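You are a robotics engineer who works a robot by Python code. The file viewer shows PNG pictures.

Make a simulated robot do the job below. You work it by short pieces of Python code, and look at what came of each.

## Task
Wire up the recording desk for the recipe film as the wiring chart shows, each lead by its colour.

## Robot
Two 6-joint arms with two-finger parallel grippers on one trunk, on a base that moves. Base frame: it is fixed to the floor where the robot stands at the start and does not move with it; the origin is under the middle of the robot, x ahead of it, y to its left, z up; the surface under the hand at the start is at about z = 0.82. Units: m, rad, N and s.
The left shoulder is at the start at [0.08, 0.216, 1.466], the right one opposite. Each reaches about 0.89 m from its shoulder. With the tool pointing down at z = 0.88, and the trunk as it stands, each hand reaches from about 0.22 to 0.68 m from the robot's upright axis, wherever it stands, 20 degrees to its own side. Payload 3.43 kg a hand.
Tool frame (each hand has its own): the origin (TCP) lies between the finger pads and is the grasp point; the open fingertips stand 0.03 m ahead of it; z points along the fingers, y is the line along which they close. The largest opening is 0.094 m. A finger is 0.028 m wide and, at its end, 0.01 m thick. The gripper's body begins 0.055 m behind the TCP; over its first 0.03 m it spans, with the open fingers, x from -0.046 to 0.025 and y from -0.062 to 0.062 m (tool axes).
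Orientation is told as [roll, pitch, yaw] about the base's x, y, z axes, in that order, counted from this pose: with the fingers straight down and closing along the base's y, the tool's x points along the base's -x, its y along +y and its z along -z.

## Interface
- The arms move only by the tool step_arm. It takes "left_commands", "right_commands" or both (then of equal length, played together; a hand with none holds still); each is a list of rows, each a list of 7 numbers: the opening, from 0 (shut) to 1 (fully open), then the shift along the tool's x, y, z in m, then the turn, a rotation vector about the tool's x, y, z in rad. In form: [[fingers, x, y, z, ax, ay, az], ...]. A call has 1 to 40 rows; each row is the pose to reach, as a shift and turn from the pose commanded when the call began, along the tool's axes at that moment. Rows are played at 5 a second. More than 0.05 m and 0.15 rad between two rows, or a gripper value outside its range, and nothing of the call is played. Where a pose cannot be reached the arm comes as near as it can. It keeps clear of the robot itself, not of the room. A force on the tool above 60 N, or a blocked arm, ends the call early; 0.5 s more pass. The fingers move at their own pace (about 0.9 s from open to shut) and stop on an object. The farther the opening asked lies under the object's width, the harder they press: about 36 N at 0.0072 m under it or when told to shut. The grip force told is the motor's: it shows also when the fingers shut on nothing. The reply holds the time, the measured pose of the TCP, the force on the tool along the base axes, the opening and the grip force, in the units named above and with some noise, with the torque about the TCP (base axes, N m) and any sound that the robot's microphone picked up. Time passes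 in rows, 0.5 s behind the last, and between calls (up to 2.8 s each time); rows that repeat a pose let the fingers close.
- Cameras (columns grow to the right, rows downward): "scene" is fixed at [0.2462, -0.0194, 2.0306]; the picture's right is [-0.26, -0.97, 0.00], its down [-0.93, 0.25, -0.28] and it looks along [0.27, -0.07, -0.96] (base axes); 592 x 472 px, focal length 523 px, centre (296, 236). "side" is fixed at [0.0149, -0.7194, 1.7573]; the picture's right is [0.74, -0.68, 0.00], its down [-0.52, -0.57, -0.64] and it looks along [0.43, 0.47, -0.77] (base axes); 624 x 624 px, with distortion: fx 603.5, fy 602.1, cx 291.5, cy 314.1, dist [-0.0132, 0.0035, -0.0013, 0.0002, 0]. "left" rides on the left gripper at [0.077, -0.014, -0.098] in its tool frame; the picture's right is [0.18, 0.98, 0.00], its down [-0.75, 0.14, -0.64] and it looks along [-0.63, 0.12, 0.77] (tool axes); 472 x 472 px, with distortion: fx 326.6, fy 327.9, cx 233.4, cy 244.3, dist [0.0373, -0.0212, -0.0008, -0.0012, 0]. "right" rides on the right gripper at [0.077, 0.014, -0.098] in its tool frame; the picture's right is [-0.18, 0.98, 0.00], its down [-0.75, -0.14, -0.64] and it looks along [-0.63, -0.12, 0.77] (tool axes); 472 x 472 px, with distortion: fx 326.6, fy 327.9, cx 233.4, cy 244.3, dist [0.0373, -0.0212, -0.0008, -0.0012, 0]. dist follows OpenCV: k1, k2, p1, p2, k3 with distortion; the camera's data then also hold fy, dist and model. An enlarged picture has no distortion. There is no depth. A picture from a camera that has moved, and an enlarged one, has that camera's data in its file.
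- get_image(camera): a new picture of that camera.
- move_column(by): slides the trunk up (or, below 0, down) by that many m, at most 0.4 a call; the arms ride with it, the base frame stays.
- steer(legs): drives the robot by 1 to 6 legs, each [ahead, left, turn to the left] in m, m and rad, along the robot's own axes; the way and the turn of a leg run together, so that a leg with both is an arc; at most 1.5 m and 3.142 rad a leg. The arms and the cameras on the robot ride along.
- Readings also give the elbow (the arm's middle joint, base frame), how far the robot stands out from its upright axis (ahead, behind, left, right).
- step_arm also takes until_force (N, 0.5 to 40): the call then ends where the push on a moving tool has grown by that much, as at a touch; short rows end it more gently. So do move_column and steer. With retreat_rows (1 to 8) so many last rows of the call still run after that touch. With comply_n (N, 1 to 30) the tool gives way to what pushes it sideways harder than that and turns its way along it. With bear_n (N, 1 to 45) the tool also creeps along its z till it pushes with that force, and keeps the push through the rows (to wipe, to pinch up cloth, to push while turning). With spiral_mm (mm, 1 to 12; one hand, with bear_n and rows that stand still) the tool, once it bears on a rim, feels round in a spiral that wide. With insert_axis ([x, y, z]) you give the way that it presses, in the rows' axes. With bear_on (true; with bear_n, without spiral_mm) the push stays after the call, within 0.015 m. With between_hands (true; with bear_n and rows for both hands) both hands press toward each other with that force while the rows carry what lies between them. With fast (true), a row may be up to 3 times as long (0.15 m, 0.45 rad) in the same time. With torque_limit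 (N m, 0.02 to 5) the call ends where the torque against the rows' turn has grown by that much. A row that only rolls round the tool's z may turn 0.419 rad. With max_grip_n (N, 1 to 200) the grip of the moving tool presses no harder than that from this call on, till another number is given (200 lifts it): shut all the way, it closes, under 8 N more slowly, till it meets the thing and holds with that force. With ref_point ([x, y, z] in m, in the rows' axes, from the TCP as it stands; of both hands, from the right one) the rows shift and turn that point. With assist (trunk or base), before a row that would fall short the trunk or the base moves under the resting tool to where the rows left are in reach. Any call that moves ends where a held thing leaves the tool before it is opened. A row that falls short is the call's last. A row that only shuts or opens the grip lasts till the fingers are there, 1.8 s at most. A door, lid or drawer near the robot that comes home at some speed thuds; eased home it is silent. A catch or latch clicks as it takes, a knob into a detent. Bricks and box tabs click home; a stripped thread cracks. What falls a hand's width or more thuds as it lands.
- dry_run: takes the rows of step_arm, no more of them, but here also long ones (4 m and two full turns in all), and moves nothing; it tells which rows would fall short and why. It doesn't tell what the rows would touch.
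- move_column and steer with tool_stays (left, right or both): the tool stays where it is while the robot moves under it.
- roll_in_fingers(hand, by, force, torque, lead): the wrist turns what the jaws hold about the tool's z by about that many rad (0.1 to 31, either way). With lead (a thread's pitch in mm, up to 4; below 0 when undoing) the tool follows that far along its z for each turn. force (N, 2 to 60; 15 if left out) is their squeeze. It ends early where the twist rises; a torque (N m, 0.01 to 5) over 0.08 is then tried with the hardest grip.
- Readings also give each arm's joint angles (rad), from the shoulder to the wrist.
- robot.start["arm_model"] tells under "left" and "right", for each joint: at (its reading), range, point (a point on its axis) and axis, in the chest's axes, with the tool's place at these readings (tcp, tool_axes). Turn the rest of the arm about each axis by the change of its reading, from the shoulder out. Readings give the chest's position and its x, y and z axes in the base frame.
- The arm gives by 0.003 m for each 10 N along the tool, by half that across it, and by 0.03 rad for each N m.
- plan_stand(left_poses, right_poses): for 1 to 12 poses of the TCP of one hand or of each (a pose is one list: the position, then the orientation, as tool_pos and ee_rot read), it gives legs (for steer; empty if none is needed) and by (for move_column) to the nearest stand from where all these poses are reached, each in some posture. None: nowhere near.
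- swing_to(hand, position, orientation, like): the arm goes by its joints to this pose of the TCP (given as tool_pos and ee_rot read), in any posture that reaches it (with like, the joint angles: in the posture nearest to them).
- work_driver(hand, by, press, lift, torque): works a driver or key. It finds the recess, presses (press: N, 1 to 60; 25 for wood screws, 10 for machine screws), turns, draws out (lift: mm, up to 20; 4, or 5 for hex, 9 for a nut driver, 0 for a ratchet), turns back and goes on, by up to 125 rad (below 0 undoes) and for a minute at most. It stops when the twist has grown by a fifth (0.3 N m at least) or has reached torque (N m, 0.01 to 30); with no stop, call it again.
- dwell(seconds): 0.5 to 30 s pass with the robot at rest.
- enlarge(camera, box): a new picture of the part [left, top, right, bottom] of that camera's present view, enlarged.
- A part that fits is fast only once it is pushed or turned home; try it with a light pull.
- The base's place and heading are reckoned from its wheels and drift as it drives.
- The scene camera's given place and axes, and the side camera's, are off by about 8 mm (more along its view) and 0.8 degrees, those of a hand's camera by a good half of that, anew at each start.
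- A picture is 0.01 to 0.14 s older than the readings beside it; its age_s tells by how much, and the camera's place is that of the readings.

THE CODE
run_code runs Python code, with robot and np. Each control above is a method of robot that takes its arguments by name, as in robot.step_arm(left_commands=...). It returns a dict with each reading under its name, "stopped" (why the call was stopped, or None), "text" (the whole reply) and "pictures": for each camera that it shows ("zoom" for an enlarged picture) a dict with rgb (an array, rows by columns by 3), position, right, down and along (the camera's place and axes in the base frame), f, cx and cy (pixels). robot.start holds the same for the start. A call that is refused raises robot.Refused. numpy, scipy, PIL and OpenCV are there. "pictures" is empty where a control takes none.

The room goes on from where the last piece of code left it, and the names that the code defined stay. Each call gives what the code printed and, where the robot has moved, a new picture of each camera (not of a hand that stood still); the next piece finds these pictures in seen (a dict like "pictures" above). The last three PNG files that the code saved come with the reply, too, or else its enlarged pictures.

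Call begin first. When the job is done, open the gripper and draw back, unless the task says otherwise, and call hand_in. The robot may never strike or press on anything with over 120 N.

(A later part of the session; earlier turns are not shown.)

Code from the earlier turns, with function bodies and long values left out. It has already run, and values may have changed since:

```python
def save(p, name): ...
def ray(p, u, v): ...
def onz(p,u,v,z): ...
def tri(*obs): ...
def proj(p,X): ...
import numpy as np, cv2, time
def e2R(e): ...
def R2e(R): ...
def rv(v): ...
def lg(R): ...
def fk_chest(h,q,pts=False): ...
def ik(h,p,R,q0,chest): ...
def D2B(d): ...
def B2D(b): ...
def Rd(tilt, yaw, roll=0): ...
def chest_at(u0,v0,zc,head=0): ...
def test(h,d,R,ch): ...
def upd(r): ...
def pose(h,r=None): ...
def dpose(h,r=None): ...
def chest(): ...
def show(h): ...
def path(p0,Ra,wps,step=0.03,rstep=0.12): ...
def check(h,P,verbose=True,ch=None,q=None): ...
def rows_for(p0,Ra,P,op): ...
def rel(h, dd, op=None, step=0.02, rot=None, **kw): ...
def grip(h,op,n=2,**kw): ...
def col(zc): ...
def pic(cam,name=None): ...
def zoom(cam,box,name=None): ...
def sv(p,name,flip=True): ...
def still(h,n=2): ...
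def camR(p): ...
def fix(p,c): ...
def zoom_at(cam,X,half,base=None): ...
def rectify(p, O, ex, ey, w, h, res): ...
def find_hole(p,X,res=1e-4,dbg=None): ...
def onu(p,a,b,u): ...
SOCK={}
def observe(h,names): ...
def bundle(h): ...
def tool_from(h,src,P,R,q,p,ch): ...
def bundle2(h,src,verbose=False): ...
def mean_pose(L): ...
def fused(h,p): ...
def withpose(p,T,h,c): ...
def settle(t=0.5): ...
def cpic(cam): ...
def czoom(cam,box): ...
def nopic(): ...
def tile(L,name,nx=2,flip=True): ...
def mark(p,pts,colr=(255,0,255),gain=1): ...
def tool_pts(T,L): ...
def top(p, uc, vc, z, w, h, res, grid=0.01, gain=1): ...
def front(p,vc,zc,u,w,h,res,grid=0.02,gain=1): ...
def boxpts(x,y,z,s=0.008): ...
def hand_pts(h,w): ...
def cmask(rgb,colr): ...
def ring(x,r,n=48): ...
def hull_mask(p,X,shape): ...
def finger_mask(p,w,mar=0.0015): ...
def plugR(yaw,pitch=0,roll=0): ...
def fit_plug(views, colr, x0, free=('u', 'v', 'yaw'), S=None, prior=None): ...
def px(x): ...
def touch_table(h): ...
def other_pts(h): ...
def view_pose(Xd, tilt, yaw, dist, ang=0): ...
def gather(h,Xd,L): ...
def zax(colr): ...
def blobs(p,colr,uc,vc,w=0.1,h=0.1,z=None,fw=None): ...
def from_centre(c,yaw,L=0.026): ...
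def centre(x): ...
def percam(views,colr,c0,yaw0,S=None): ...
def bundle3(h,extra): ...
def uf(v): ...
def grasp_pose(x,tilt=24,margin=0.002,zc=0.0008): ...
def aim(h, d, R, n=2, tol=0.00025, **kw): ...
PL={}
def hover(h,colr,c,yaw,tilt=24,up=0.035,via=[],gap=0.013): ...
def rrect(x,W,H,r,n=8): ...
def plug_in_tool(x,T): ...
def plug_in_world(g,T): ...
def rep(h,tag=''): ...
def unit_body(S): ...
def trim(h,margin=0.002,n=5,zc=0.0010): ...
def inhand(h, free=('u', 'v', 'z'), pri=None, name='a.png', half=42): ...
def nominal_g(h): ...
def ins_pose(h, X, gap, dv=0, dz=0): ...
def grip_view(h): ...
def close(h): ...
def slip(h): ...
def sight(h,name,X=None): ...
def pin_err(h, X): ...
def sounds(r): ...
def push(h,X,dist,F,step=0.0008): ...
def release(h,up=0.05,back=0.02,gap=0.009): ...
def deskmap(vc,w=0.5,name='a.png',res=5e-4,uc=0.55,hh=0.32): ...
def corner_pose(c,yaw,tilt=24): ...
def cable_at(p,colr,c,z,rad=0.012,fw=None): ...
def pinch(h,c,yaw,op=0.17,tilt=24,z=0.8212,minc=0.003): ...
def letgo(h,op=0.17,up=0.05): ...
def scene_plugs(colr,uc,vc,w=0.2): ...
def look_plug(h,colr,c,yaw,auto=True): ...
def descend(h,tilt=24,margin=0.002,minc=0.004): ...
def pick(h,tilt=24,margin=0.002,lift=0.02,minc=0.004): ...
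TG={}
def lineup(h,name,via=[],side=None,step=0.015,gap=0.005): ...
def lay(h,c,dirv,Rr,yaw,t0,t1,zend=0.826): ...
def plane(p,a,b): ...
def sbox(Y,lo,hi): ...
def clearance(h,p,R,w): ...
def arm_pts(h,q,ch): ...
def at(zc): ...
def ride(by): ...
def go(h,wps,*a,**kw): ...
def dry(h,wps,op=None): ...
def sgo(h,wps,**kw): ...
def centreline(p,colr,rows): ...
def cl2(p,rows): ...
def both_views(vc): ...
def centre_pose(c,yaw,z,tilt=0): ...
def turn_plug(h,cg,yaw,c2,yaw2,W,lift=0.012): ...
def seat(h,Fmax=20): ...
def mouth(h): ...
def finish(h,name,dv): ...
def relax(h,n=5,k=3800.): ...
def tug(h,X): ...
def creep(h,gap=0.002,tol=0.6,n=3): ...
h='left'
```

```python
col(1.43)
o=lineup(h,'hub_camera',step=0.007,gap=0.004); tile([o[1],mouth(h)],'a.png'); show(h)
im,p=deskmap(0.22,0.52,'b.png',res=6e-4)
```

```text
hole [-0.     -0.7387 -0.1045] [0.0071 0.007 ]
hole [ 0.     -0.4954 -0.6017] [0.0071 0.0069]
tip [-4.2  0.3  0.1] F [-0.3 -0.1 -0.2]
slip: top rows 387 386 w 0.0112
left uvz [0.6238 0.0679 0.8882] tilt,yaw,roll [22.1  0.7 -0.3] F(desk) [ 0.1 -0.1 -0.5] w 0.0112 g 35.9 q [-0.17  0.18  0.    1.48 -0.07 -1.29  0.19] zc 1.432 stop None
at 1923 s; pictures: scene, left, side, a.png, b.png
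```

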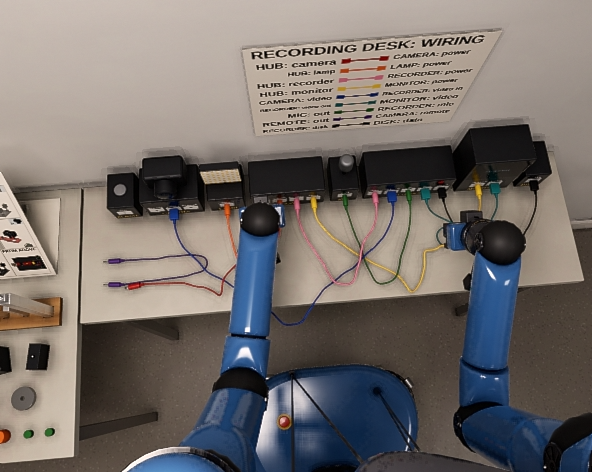

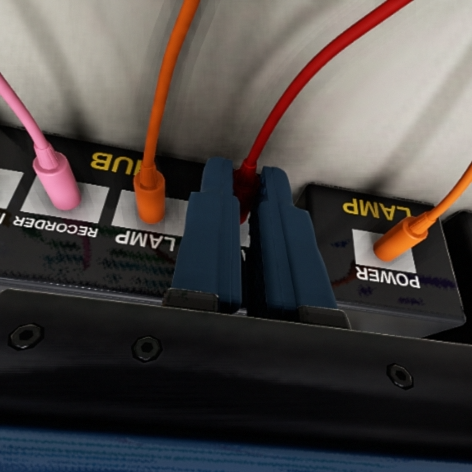

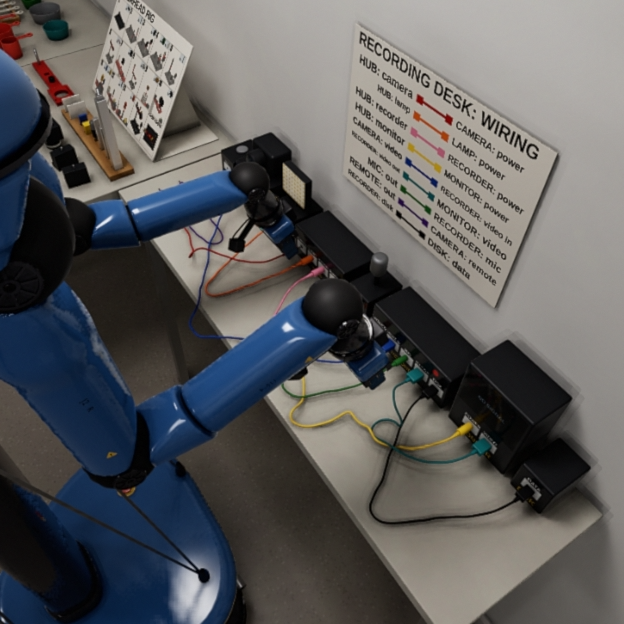

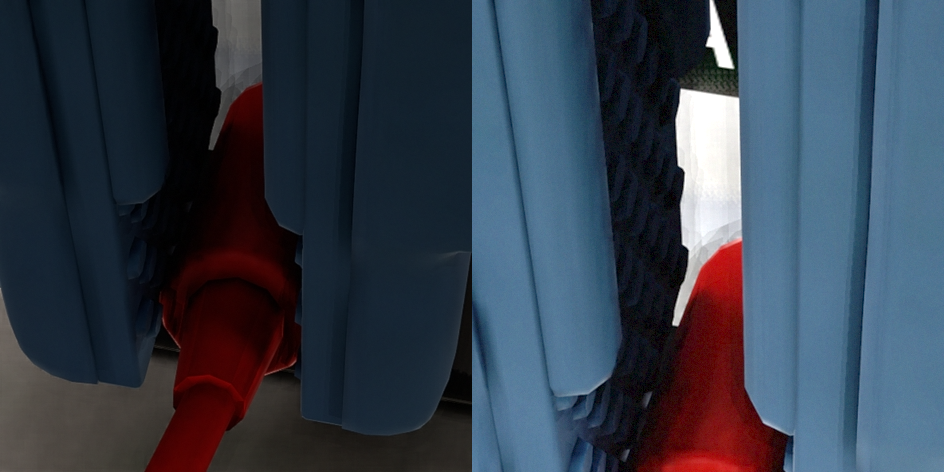

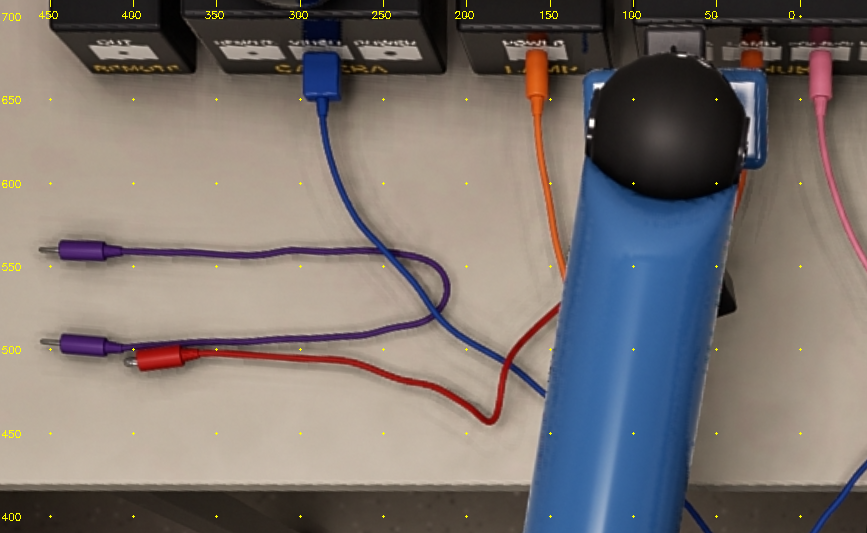

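```python
print(finish(h,'hub_camera',0.035))
```

```text
STOP stopped in row 13 (left hand): the force on the tool changed by as much as was asked; the commanded pose now lies on the row's line, as far along as the tool got
push 12.2 mm lim 6 -> tip [ 2.   1.  -0.6] F end [0.9 0.8 0.3] F [-0.1  1.1  0.1] [] 
push 12.0 mm lim 20 -> tip [ 8.7  0.8 -0.6] F end [-12.7   2.3   0.2] F [-12.    1.6   0.4] ['heard: snap'] 
relaxed [-0.8 -0.2  0.3]
pull: tip 7.8 -> 8.1 F [ 2.4 -0.2  1.2] []
relaxed [ 0.4 -0.2 -1.5] []
released [] 0.0222
True
at 1946 s; pictures: scene, left, side, a.png
```

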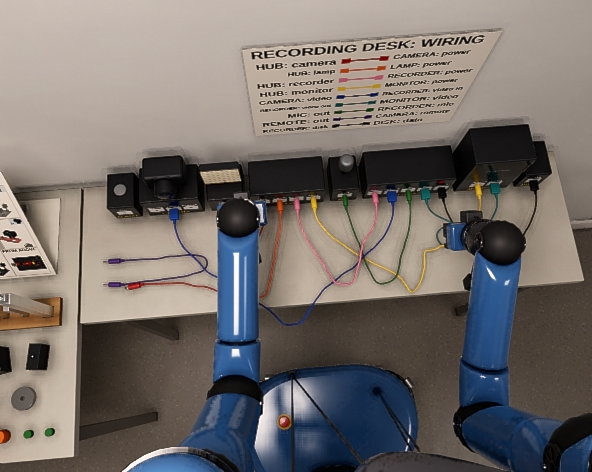

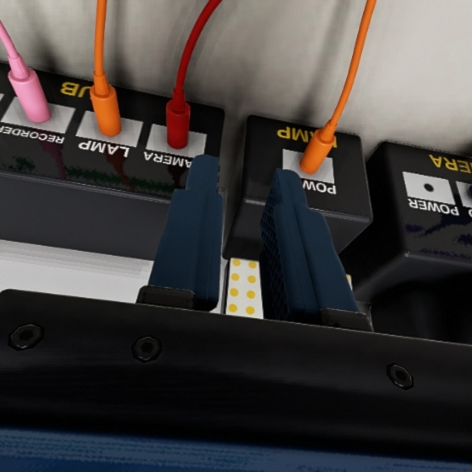

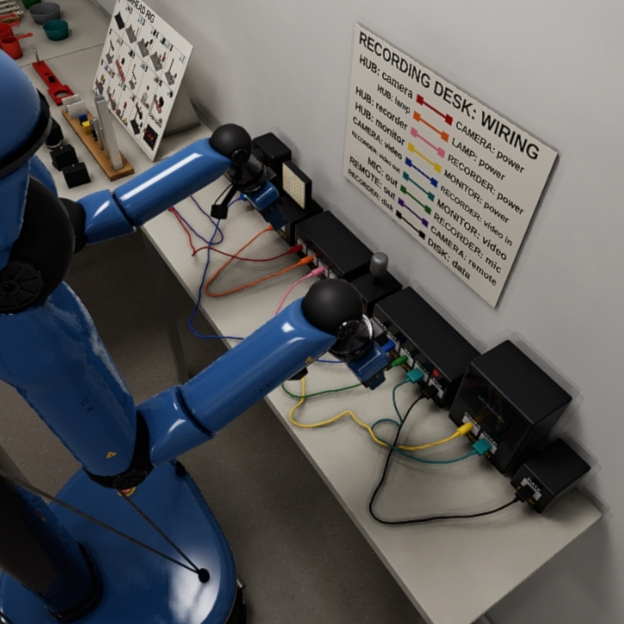

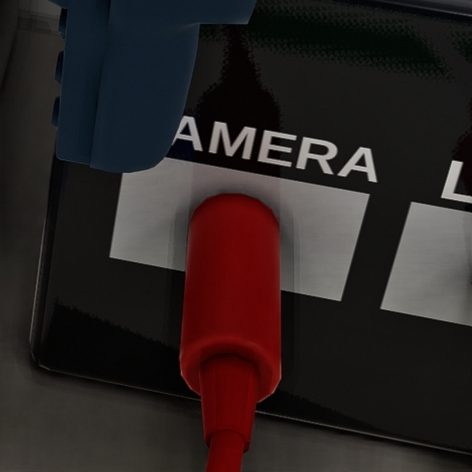

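```python
d,R=centre_pose([0.518,0.432],90,0.8215+0.045,0)
go(h,[(np.array([0.57,0.15,0.98]),Rd(20,10)),(np.array([0.52,0.40,0.97]),Rd(5,80)),(d,R)],op=0.48); settle(); show(h)
xa=look_plug(h,'purple',[0.504,0.429],86); A=PL[h]['im0']
xb=look_plug(h,'purple',[0.559,0.429],89); B=PL[h]['im0']
tile([A,B],'a.png')
```

```text
left uvz [0.5176 0.4309 0.8961] tilt,yaw,roll [-0.1 89.8 -0.1] F(desk) [ 0.1  0.2 -0.8] w 0.0453 g 0.0 q [ 0.65  0.37  0.    1.3   0.   -1.66  0.92] zc 1.433 stop None
purple centre [0.5005 0.4266 0.8258] yaw 85.4 inl 1.00 n 112
purple centre [0.5572 0.4274 0.8258] yaw 89.0 inl 0.85 n 87
at 1950 s; pictures: scene, left, side, a.png
```

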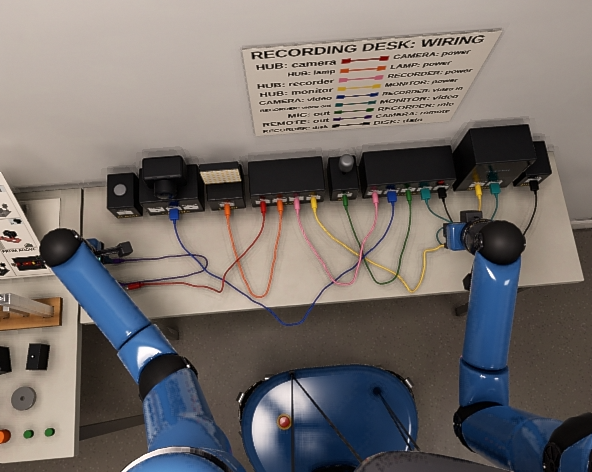

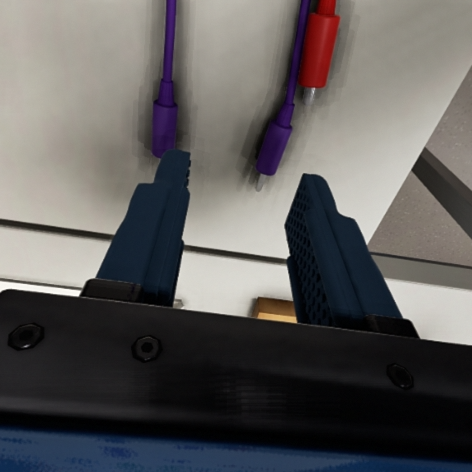

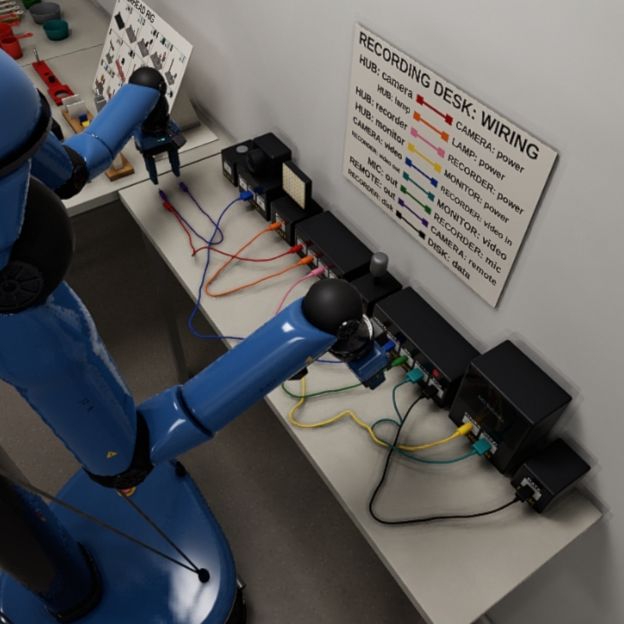

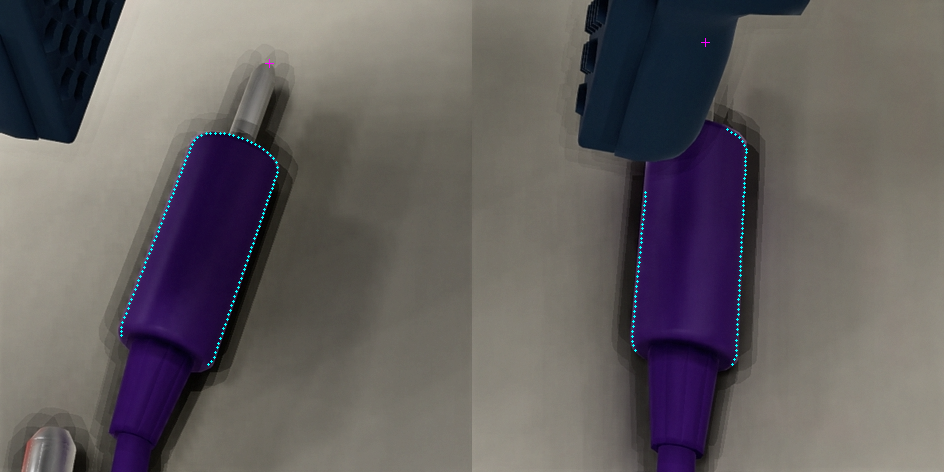

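```python
d,R=centre_pose([0.5115,0.425],90,0.8215+0.02,0); go(h,[(d,R)],step=0.008); aim(h,d,R,n=2,tol=0.0008)
r=rel(h,[0,0,-0.02],step=0.002,until_force=2.5)
r=rel(h,[0.053,-0.003,0.0003],step=0.003,until_force=2.5); settle()
rel(h,[-0.004,0,0.002],step=0.002); rel(h,[0,0,0.045],step=0.008)
go(h,[(np.array([0.58,0.45,1.0]),Rd(20,40))]); settle()
im,p=deskmap(0.26,0.52,'a.png',res=5e-4)
GP=scene_plugs('purple',0.57,0.42,0.14); GR=scene_plugs('red',0.50,0.385,0.1)
```

```text
purple [0.609  0.4231 0.8258] yaw 73.2 inl 1.00
red [0.4952 0.3735 0.8272] yaw 97.0 inl 0.50
at 1966 s; pictures: scene, left, side, a.png
```

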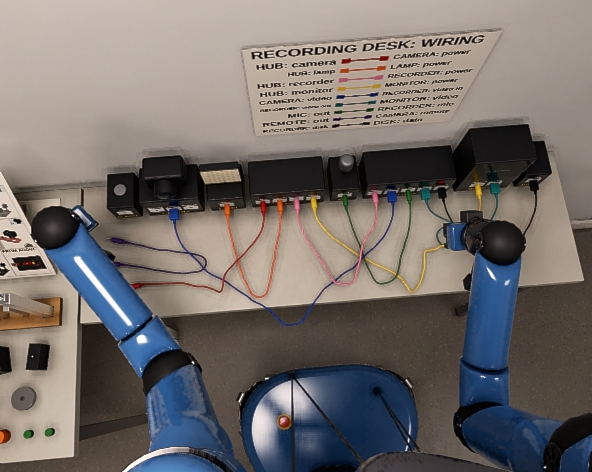

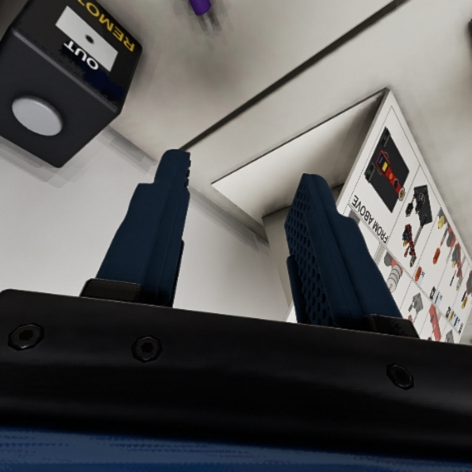

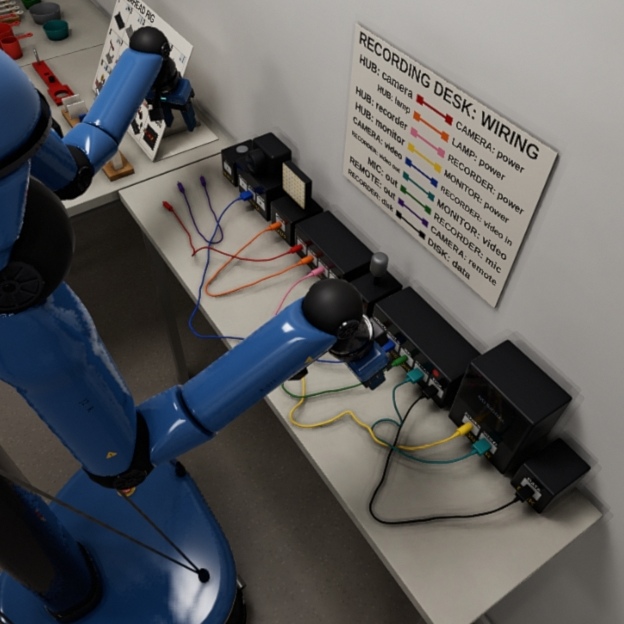

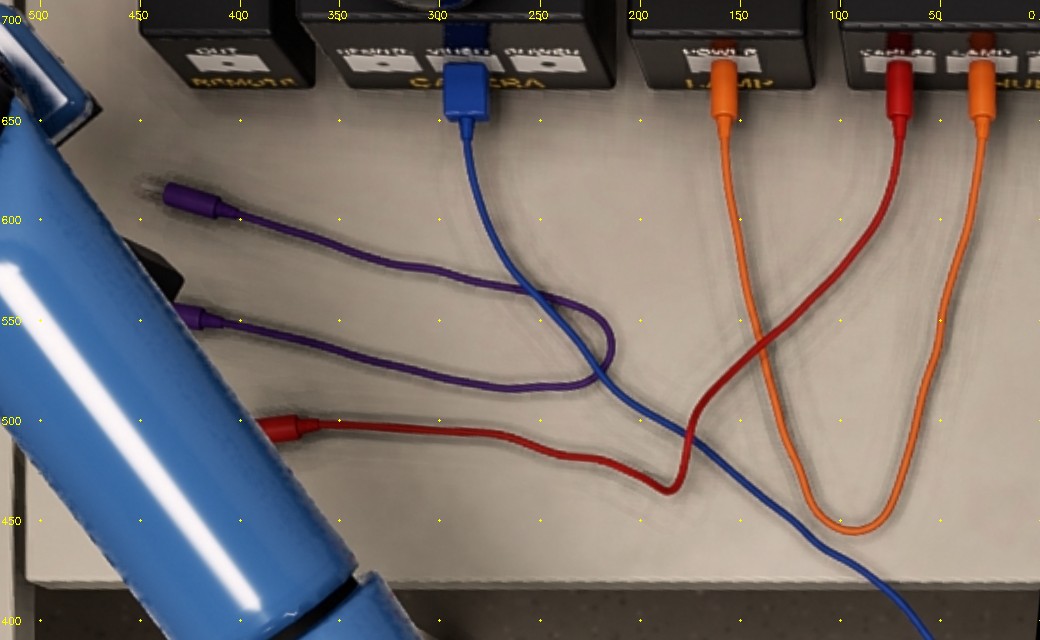

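```python
x=hover(h,'red',np.array([0.494,0.382,0.827]),99,tilt=24,via=[(np.array([0.52,0.40,0.97]),Rd(22,80))]); show(h)
assert x['inl']>0.75
pick(h,tilt=24); show(h)
d,R=ins_pose(h,SOCK['cam_power'],-0.009); print(clearance(h,D2B(d),R,0.022)[:4])
```

```text
red centre [0.4941 0.3797 0.8272] yaw 97.8 inl 0.86 n 111
left uvz [0.4951 0.3674 0.8891] tilt,yaw,roll [24.1 98.6  0.1] F(desk) [ 0.3 -0.6 -0.3] w 0.0263 g 0.0 q [ 0.37  0.13  0.    1.54 -0.41 -1.58  1.33] zc 1.4331 stop None
clear (0.0604, 'cam', 'table')
trim along -1.9 lat 1.2 z 0.3 Fz 0.1 inl 0.81 dyaw 0.2
trim along 0.1 lat 0.6 z -0.6 Fz -0.5 inl 0.84 dyaw 0.3
width 0.0117 force 35.9 F [0.5, -0.38, 0.18]
plug in tool [-0.0136  0.      0.0363]
slip: top rows 372 372 w 0.0117
left uvz [0.4971 0.3662 0.8747] tilt,yaw,roll [23.9 98.  -0.4] F(desk) [-0.8  0.1 -0.3] w 0.0117 g 35.9 q [ 0.36  0.13  0.    1.51 -0.4  -1.53  1.34] zc 1.4327 stop None
[(0.0021, 'finger', 'camera'), (0.0021, 'finger', 'lens'), (0.0079, 'body', 'lens'), (0.0222, 'finger', 'lamp')]
at 1979 s; pictures: scene, left, side, a.png
```

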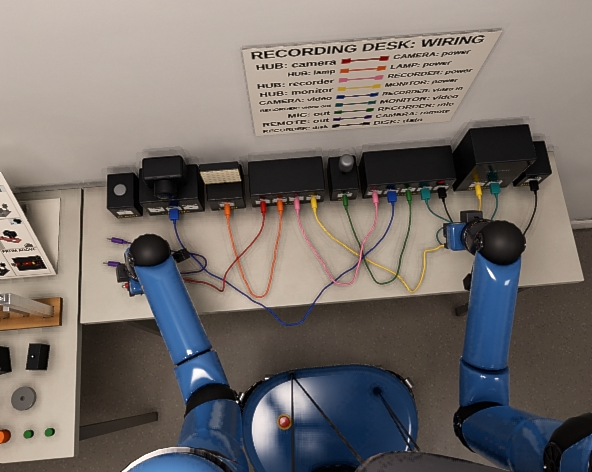

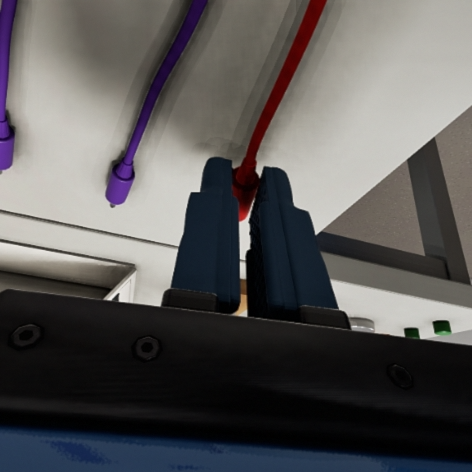

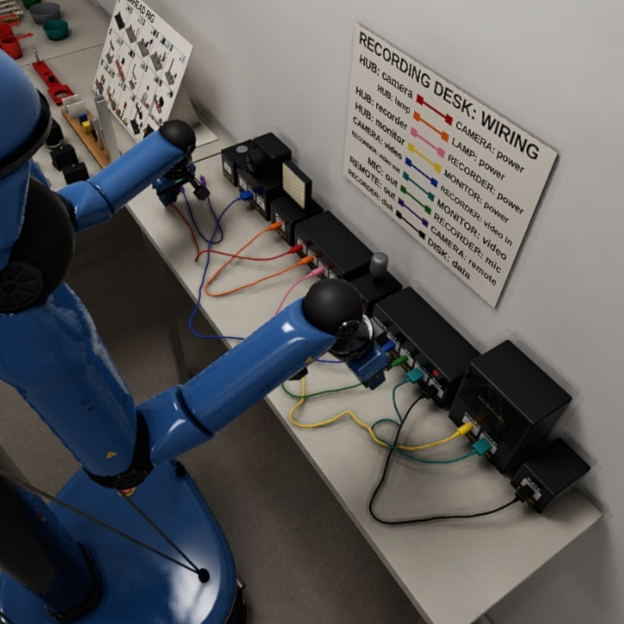

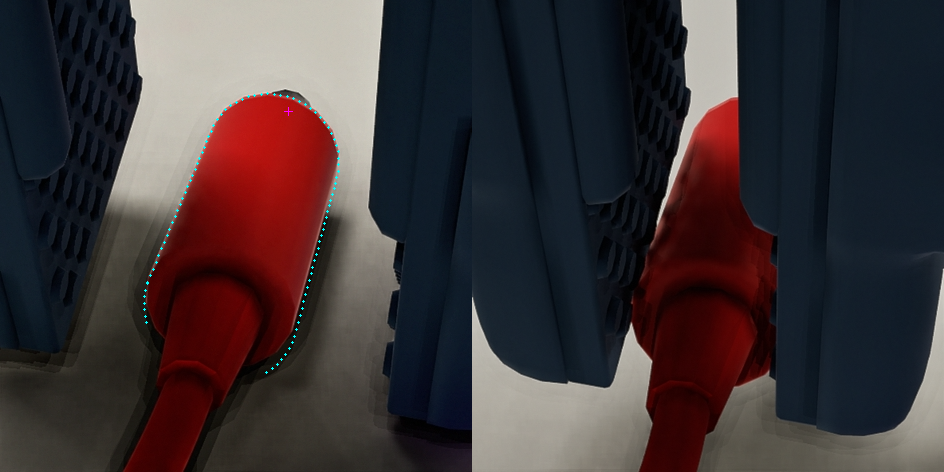

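```python
o=lineup(h,'cam_power',via=[(np.array([0.50,0.36,0.92]),Rd(24,90)),(np.array([0.57,0.30,0.945]),Rd(24,35))],step=0.008,gap=0.004); tile([o[1],mouth(h)],'a.png'); show(h)
im,p=deskmap(0.26,0.52,'b.png',res=6e-4)
```

```text
hole [ 0.     -0.5119  0.2492] [0.007  0.0069]
hole [-0.    -0.707  0.654] [0.007  0.0069]
tip [-4.3 -0.2  0.1] F [ 0.2  0.3 -0.2]
slip: top rows 372 371 w 0.0117
left uvz [0.6234 0.2381 0.8896] tilt,yaw,roll [24.1  0.6  0.1] F(desk) [-0.8 -0.1  0.2] w 0.0117 g 36.1 q [ 0.23  0.18  0.    1.48  0.1  -1.25 -0.24] zc 1.4327 stop None
at 1996 s; pictures: scene, left, side, a.png, b.png
```

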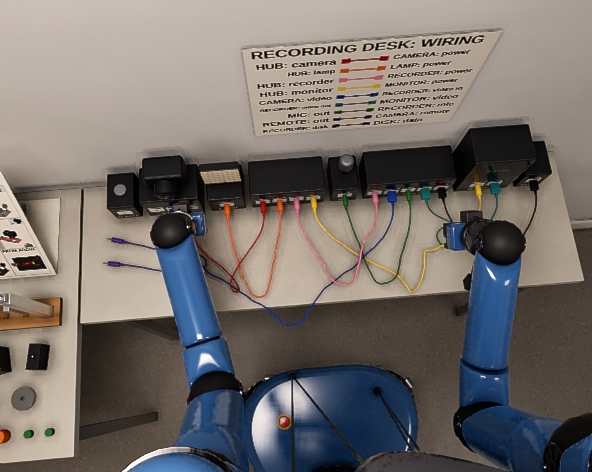

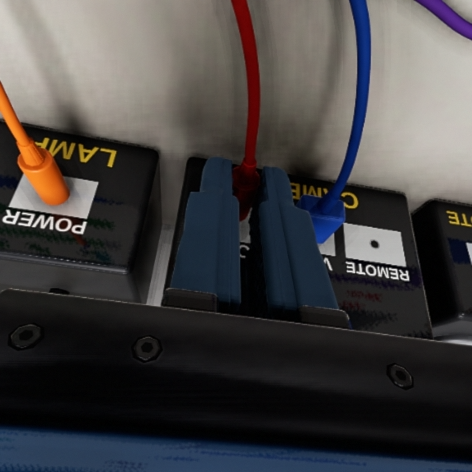

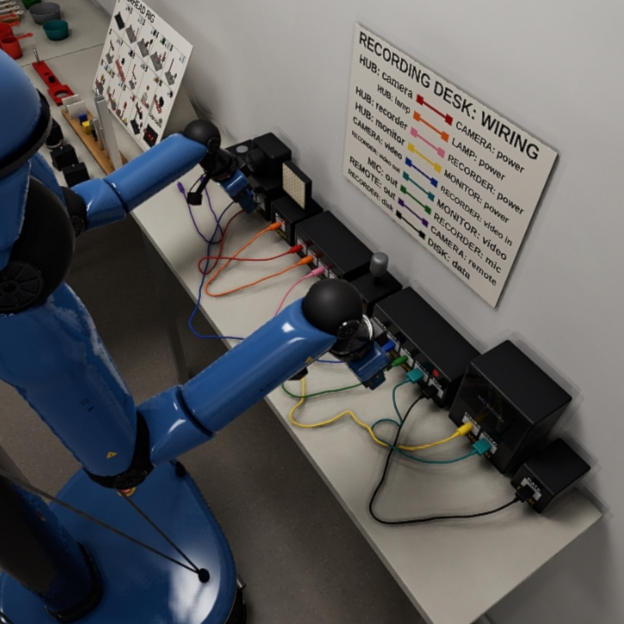

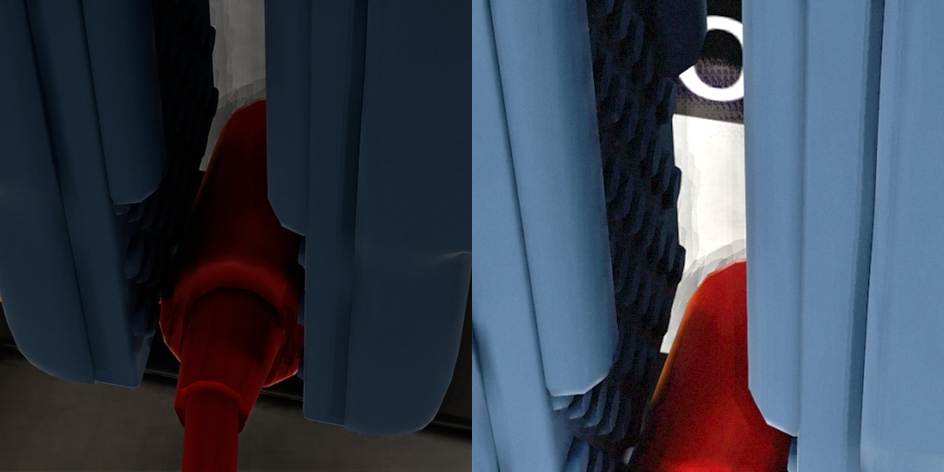

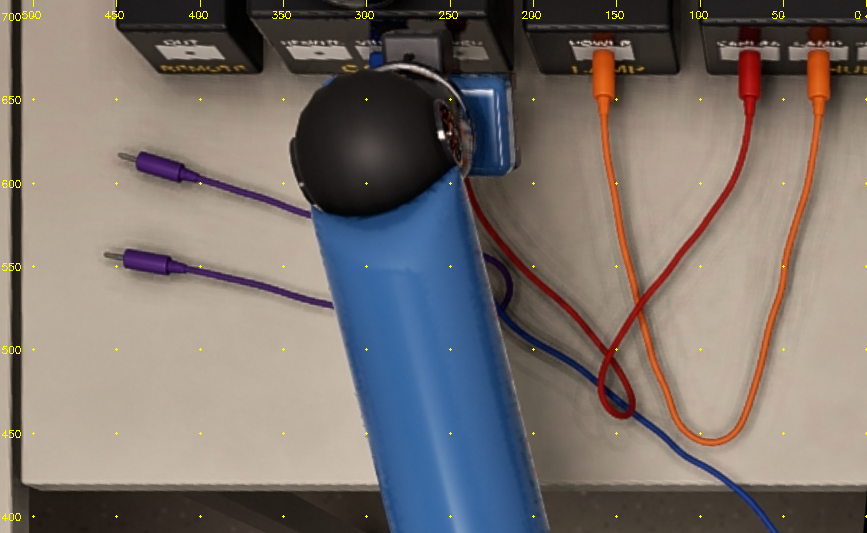

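```python
print(finish(h,'cam_power',-0.03))
```

```text
STOP stopped in row 12 (left hand): the force on the tool changed by as much as was asked; the commanded pose now lies on the row's line, as far along as the tool got
push 12.3 mm lim 6 -> tip [ 1.7  0.1 -0.3] F end [-0.1  0.1  0.2] F [-0.4 -0.   0.5] [] 
push 12.3 mm lim 20 -> tip [ 9.1 -0.2  0.4] F end [-11.3  -1.5  -0.5] F [-12.1  -1.    0.2] ['heard: snap'] 
relaxed [-1.1 -0.1  0.1]
pull: tip 9.1 -> 8.1 F [2.  0.  0.5] []
relaxed [ 0.1 -0.1  1.1] []
released [] 0.0217
True
at 2016 s; pictures: scene, left, side, a.png
```

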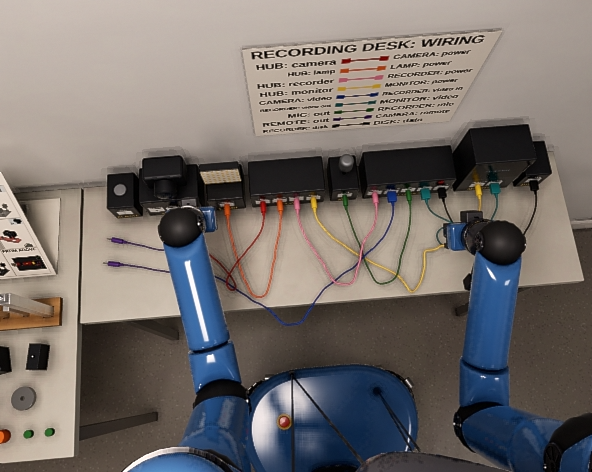

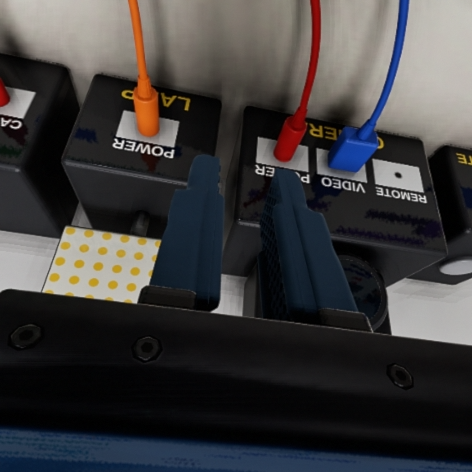

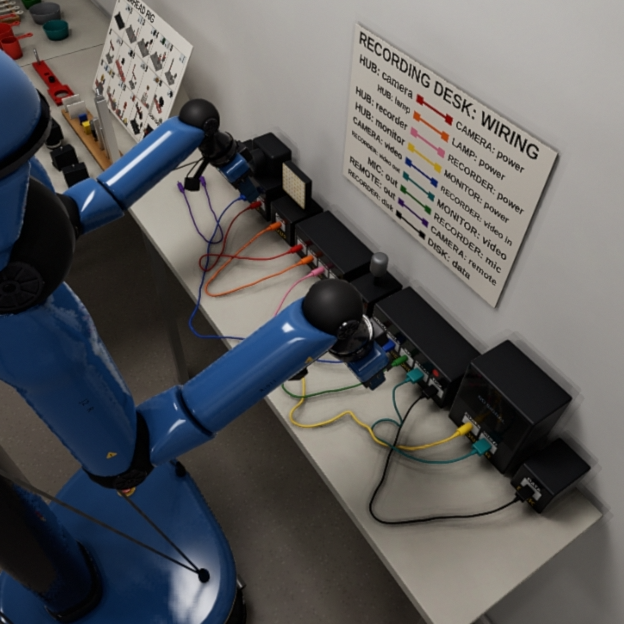

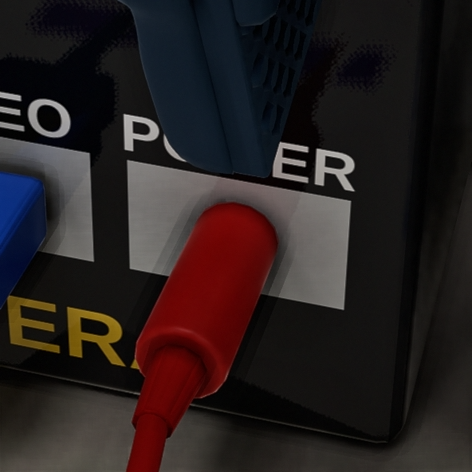

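```python
col(1.41)
x=hover(h,'purple',np.array([0.608,0.421,0.826]),73,tilt=24,via=[(np.array([0.57,0.24,0.98]),Rd(24,10)),(np.array([0.575,0.39,0.96]),Rd(24,65))],gap=0.012); show(h)
d,R=grasp_pose(x,24); print([c for c in clearance(h,D2B(d),R,0.024) if c[1:]!=('finger','table')][:4])
```

```text
purple centre [0.6076 0.4232 0.8258] yaw 74.0 inl 0.94 n 97
left uvz [0.6013 0.4082 0.8885] tilt,yaw,roll [24.2 73.3 -0.1] F(desk) [-0.3 -0.5  0.4] w 0.0234 g 0.1 q [ 0.39  0.37  0.    1.28 -0.33 -1.38  0.9 ] zc 1.412 stop None
[(0.0184, 'body', 'remote'), (0.0269, 'body', 'camera'), (0.0273, 'finger', 'remote'), (0.0424, 'cam', 'camera')]
at 2020 s; pictures: scene, left, side, a.png
```

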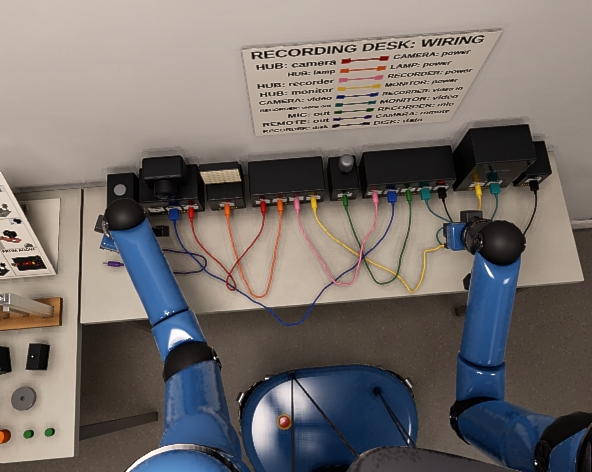

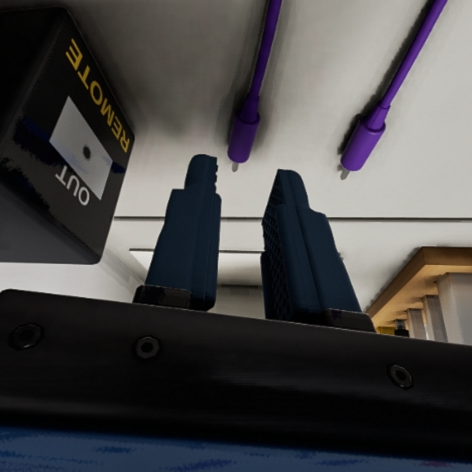

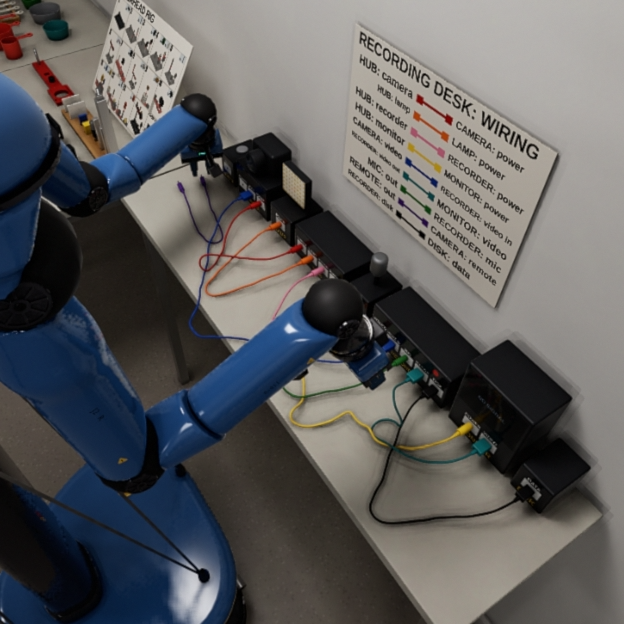

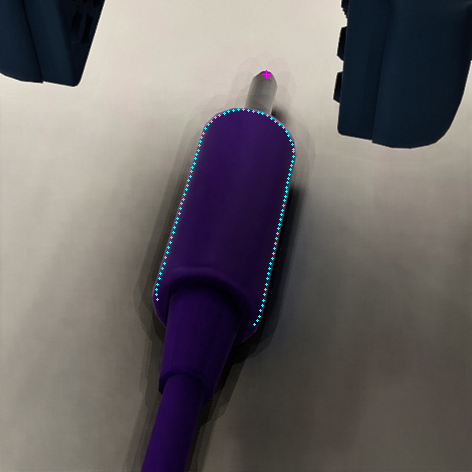

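```python
pick(h,tilt=24); show(h)
d,R=ins_pose(h,SOCK['cam_remote'],-0.014); print(clearance(h,D2B(d),R,0.021)[:4])
go(h,[(np.array([0.595,0.40,0.92]),Rd(24,55)),(np.array([0.60,0.36,0.93]),Rd(24,5))],step=0.008,rstep=0.08); settle(); slip(h)
im,p=deskmap(0.26,0.52,'b.png',res=6e-4)
```

```text
clear (0.0185, 'body', 'remote')
trim along -0.1 lat -0.2 z -0.7 Fz 0.0 inl 0.89 dyaw 0.0
width 0.0102 force 36.7 F [-0.11, 0.13, -0.25]
plug in tool [-0.0127  0.      0.0376]
slip: top rows 341 342 w 0.0102
left uvz [0.6027 0.4097 0.8752] tilt,yaw,roll [24.2 74.3 -0.1] F(desk) [ 0.1  1.  -0.5] w 0.0102 g 36.2 q [ 0.4   0.38  0.    1.22 -0.33 -1.34  0.93] zc 1.412 stop None
[(0.0019, 'finger', 'camera'), (0.0019, 'finger', 'lens'), (0.0079, 'body', 'lens'), (0.0204, 'finger', 'remote')]
slip: top rows 341 340 w 0.0106
at 2035 s; pictures: scene, left, side, a.png, b.png
```

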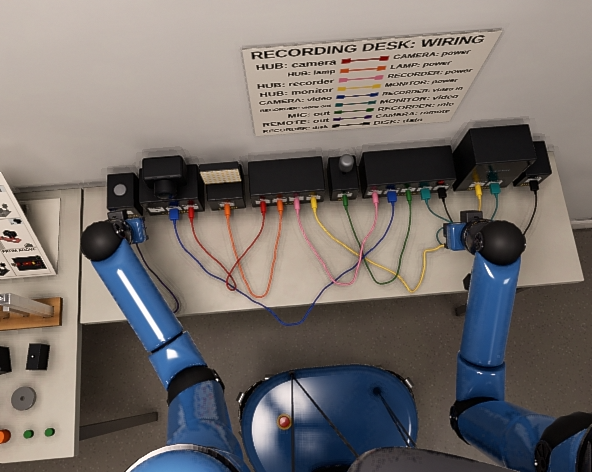

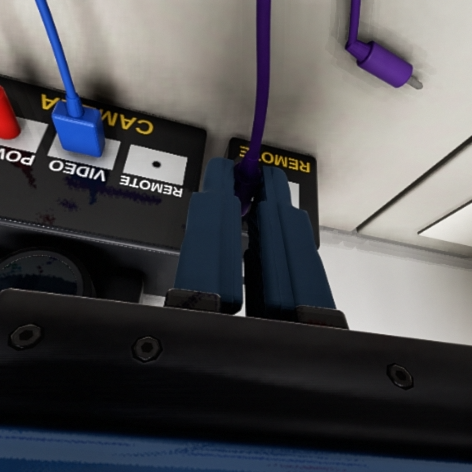

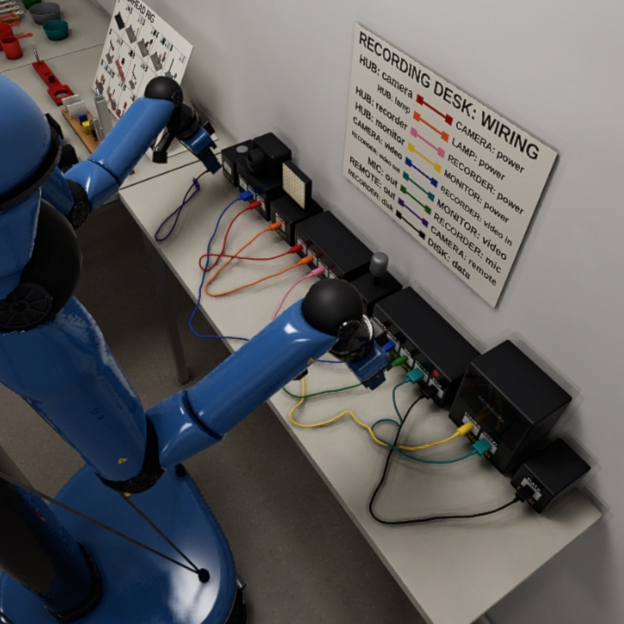

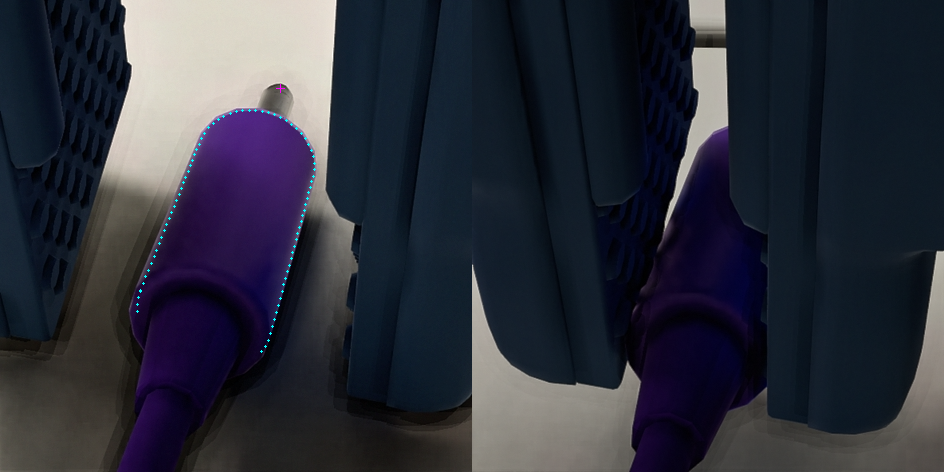

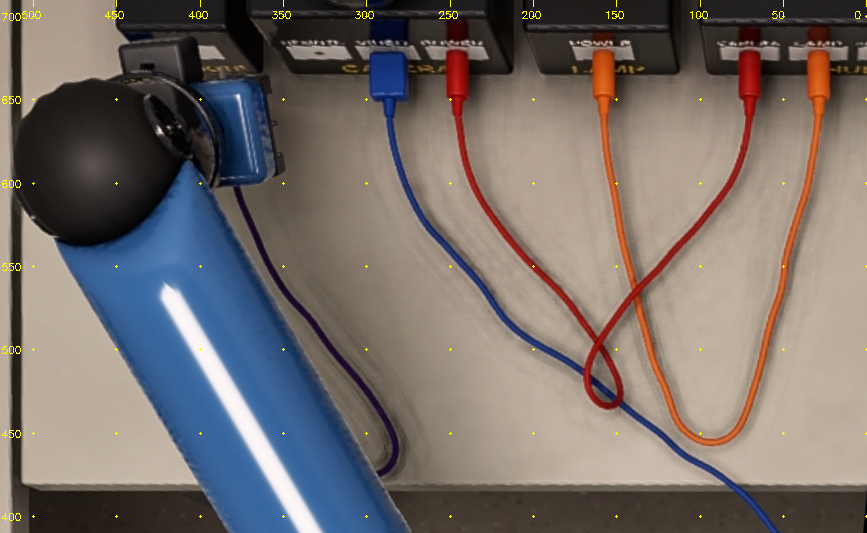

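```python
o=lineup(h,'cam_remote',step=0.007,gap=0.004); tile([o[1],mouth(h)],'a.png'); show(h)
```

```text
hole [-0.     -0.6564  1.1273] [0.0049 0.0048]
hole [-0.     -0.5278  0.7095] [0.0048 0.0047]
tip [-3.2 -0.   1.3] F [ 0.3 -0.3 -0.5]
slip: top rows 341 342 w 0.0106
left uvz [0.6181 0.3178 0.8914] tilt,yaw,roll [24.6  0.3  0.2] F(desk) [-0.2 -1.3  0.4] w 0.0106 g 35.8 q [ 0.41  0.23  0.    1.48  0.17 -1.32 -0.42] zc 1.412 stop None
at 2048 s; pictures: scene, left, side, a.png
```

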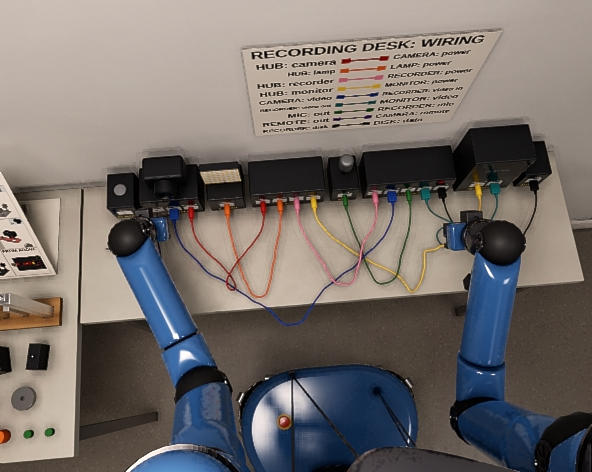

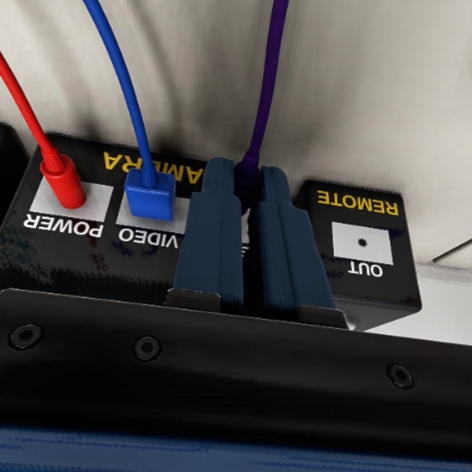

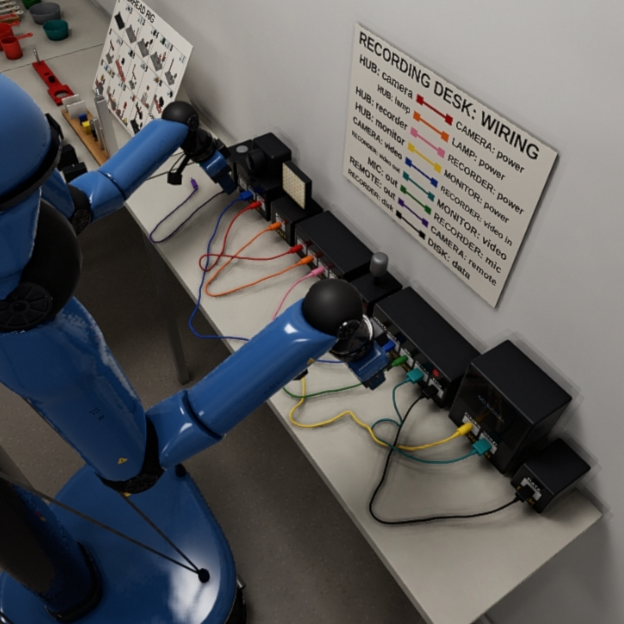

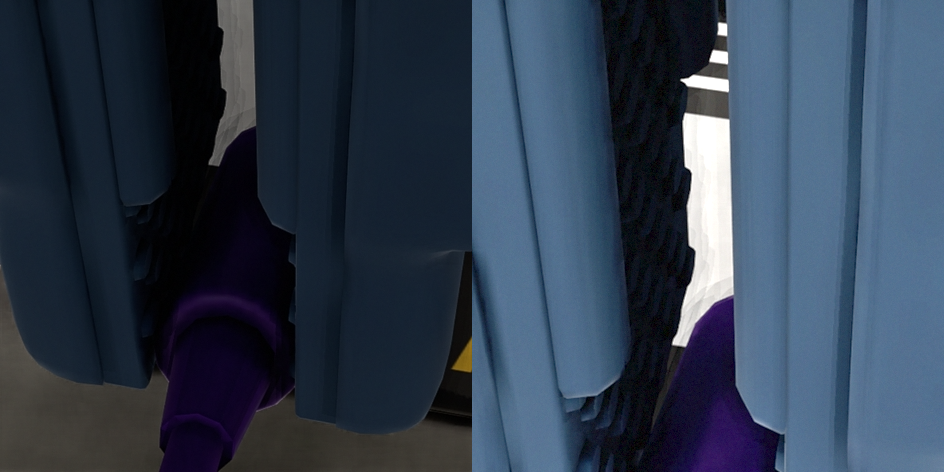

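```python
rel(h,[0.0003,0,-0.0008],step=0.001,until_force=3); print(pin_err(h,TG[h]))
print(finish(h,'cam_remote',0.035))
```

```text
[-3.6355 -0.0052  0.0085]
push 11.6 mm lim 6 -> tip [ 7.6  0.4 -0.9] F end [-3.6  1.5 -2. ] F [-3.9  2.1 -1.3] [] 
push 11.4 mm lim 20 -> tip [14.2 -0.1 -2. ] F end [-12.5   0.7  -0.4] F [-12.7   1.8  -0.3] [] 
no snap
slip: top rows 341 337 w 0.0106
False
at 2058 s; pictures: scene, left, side, a.png
```

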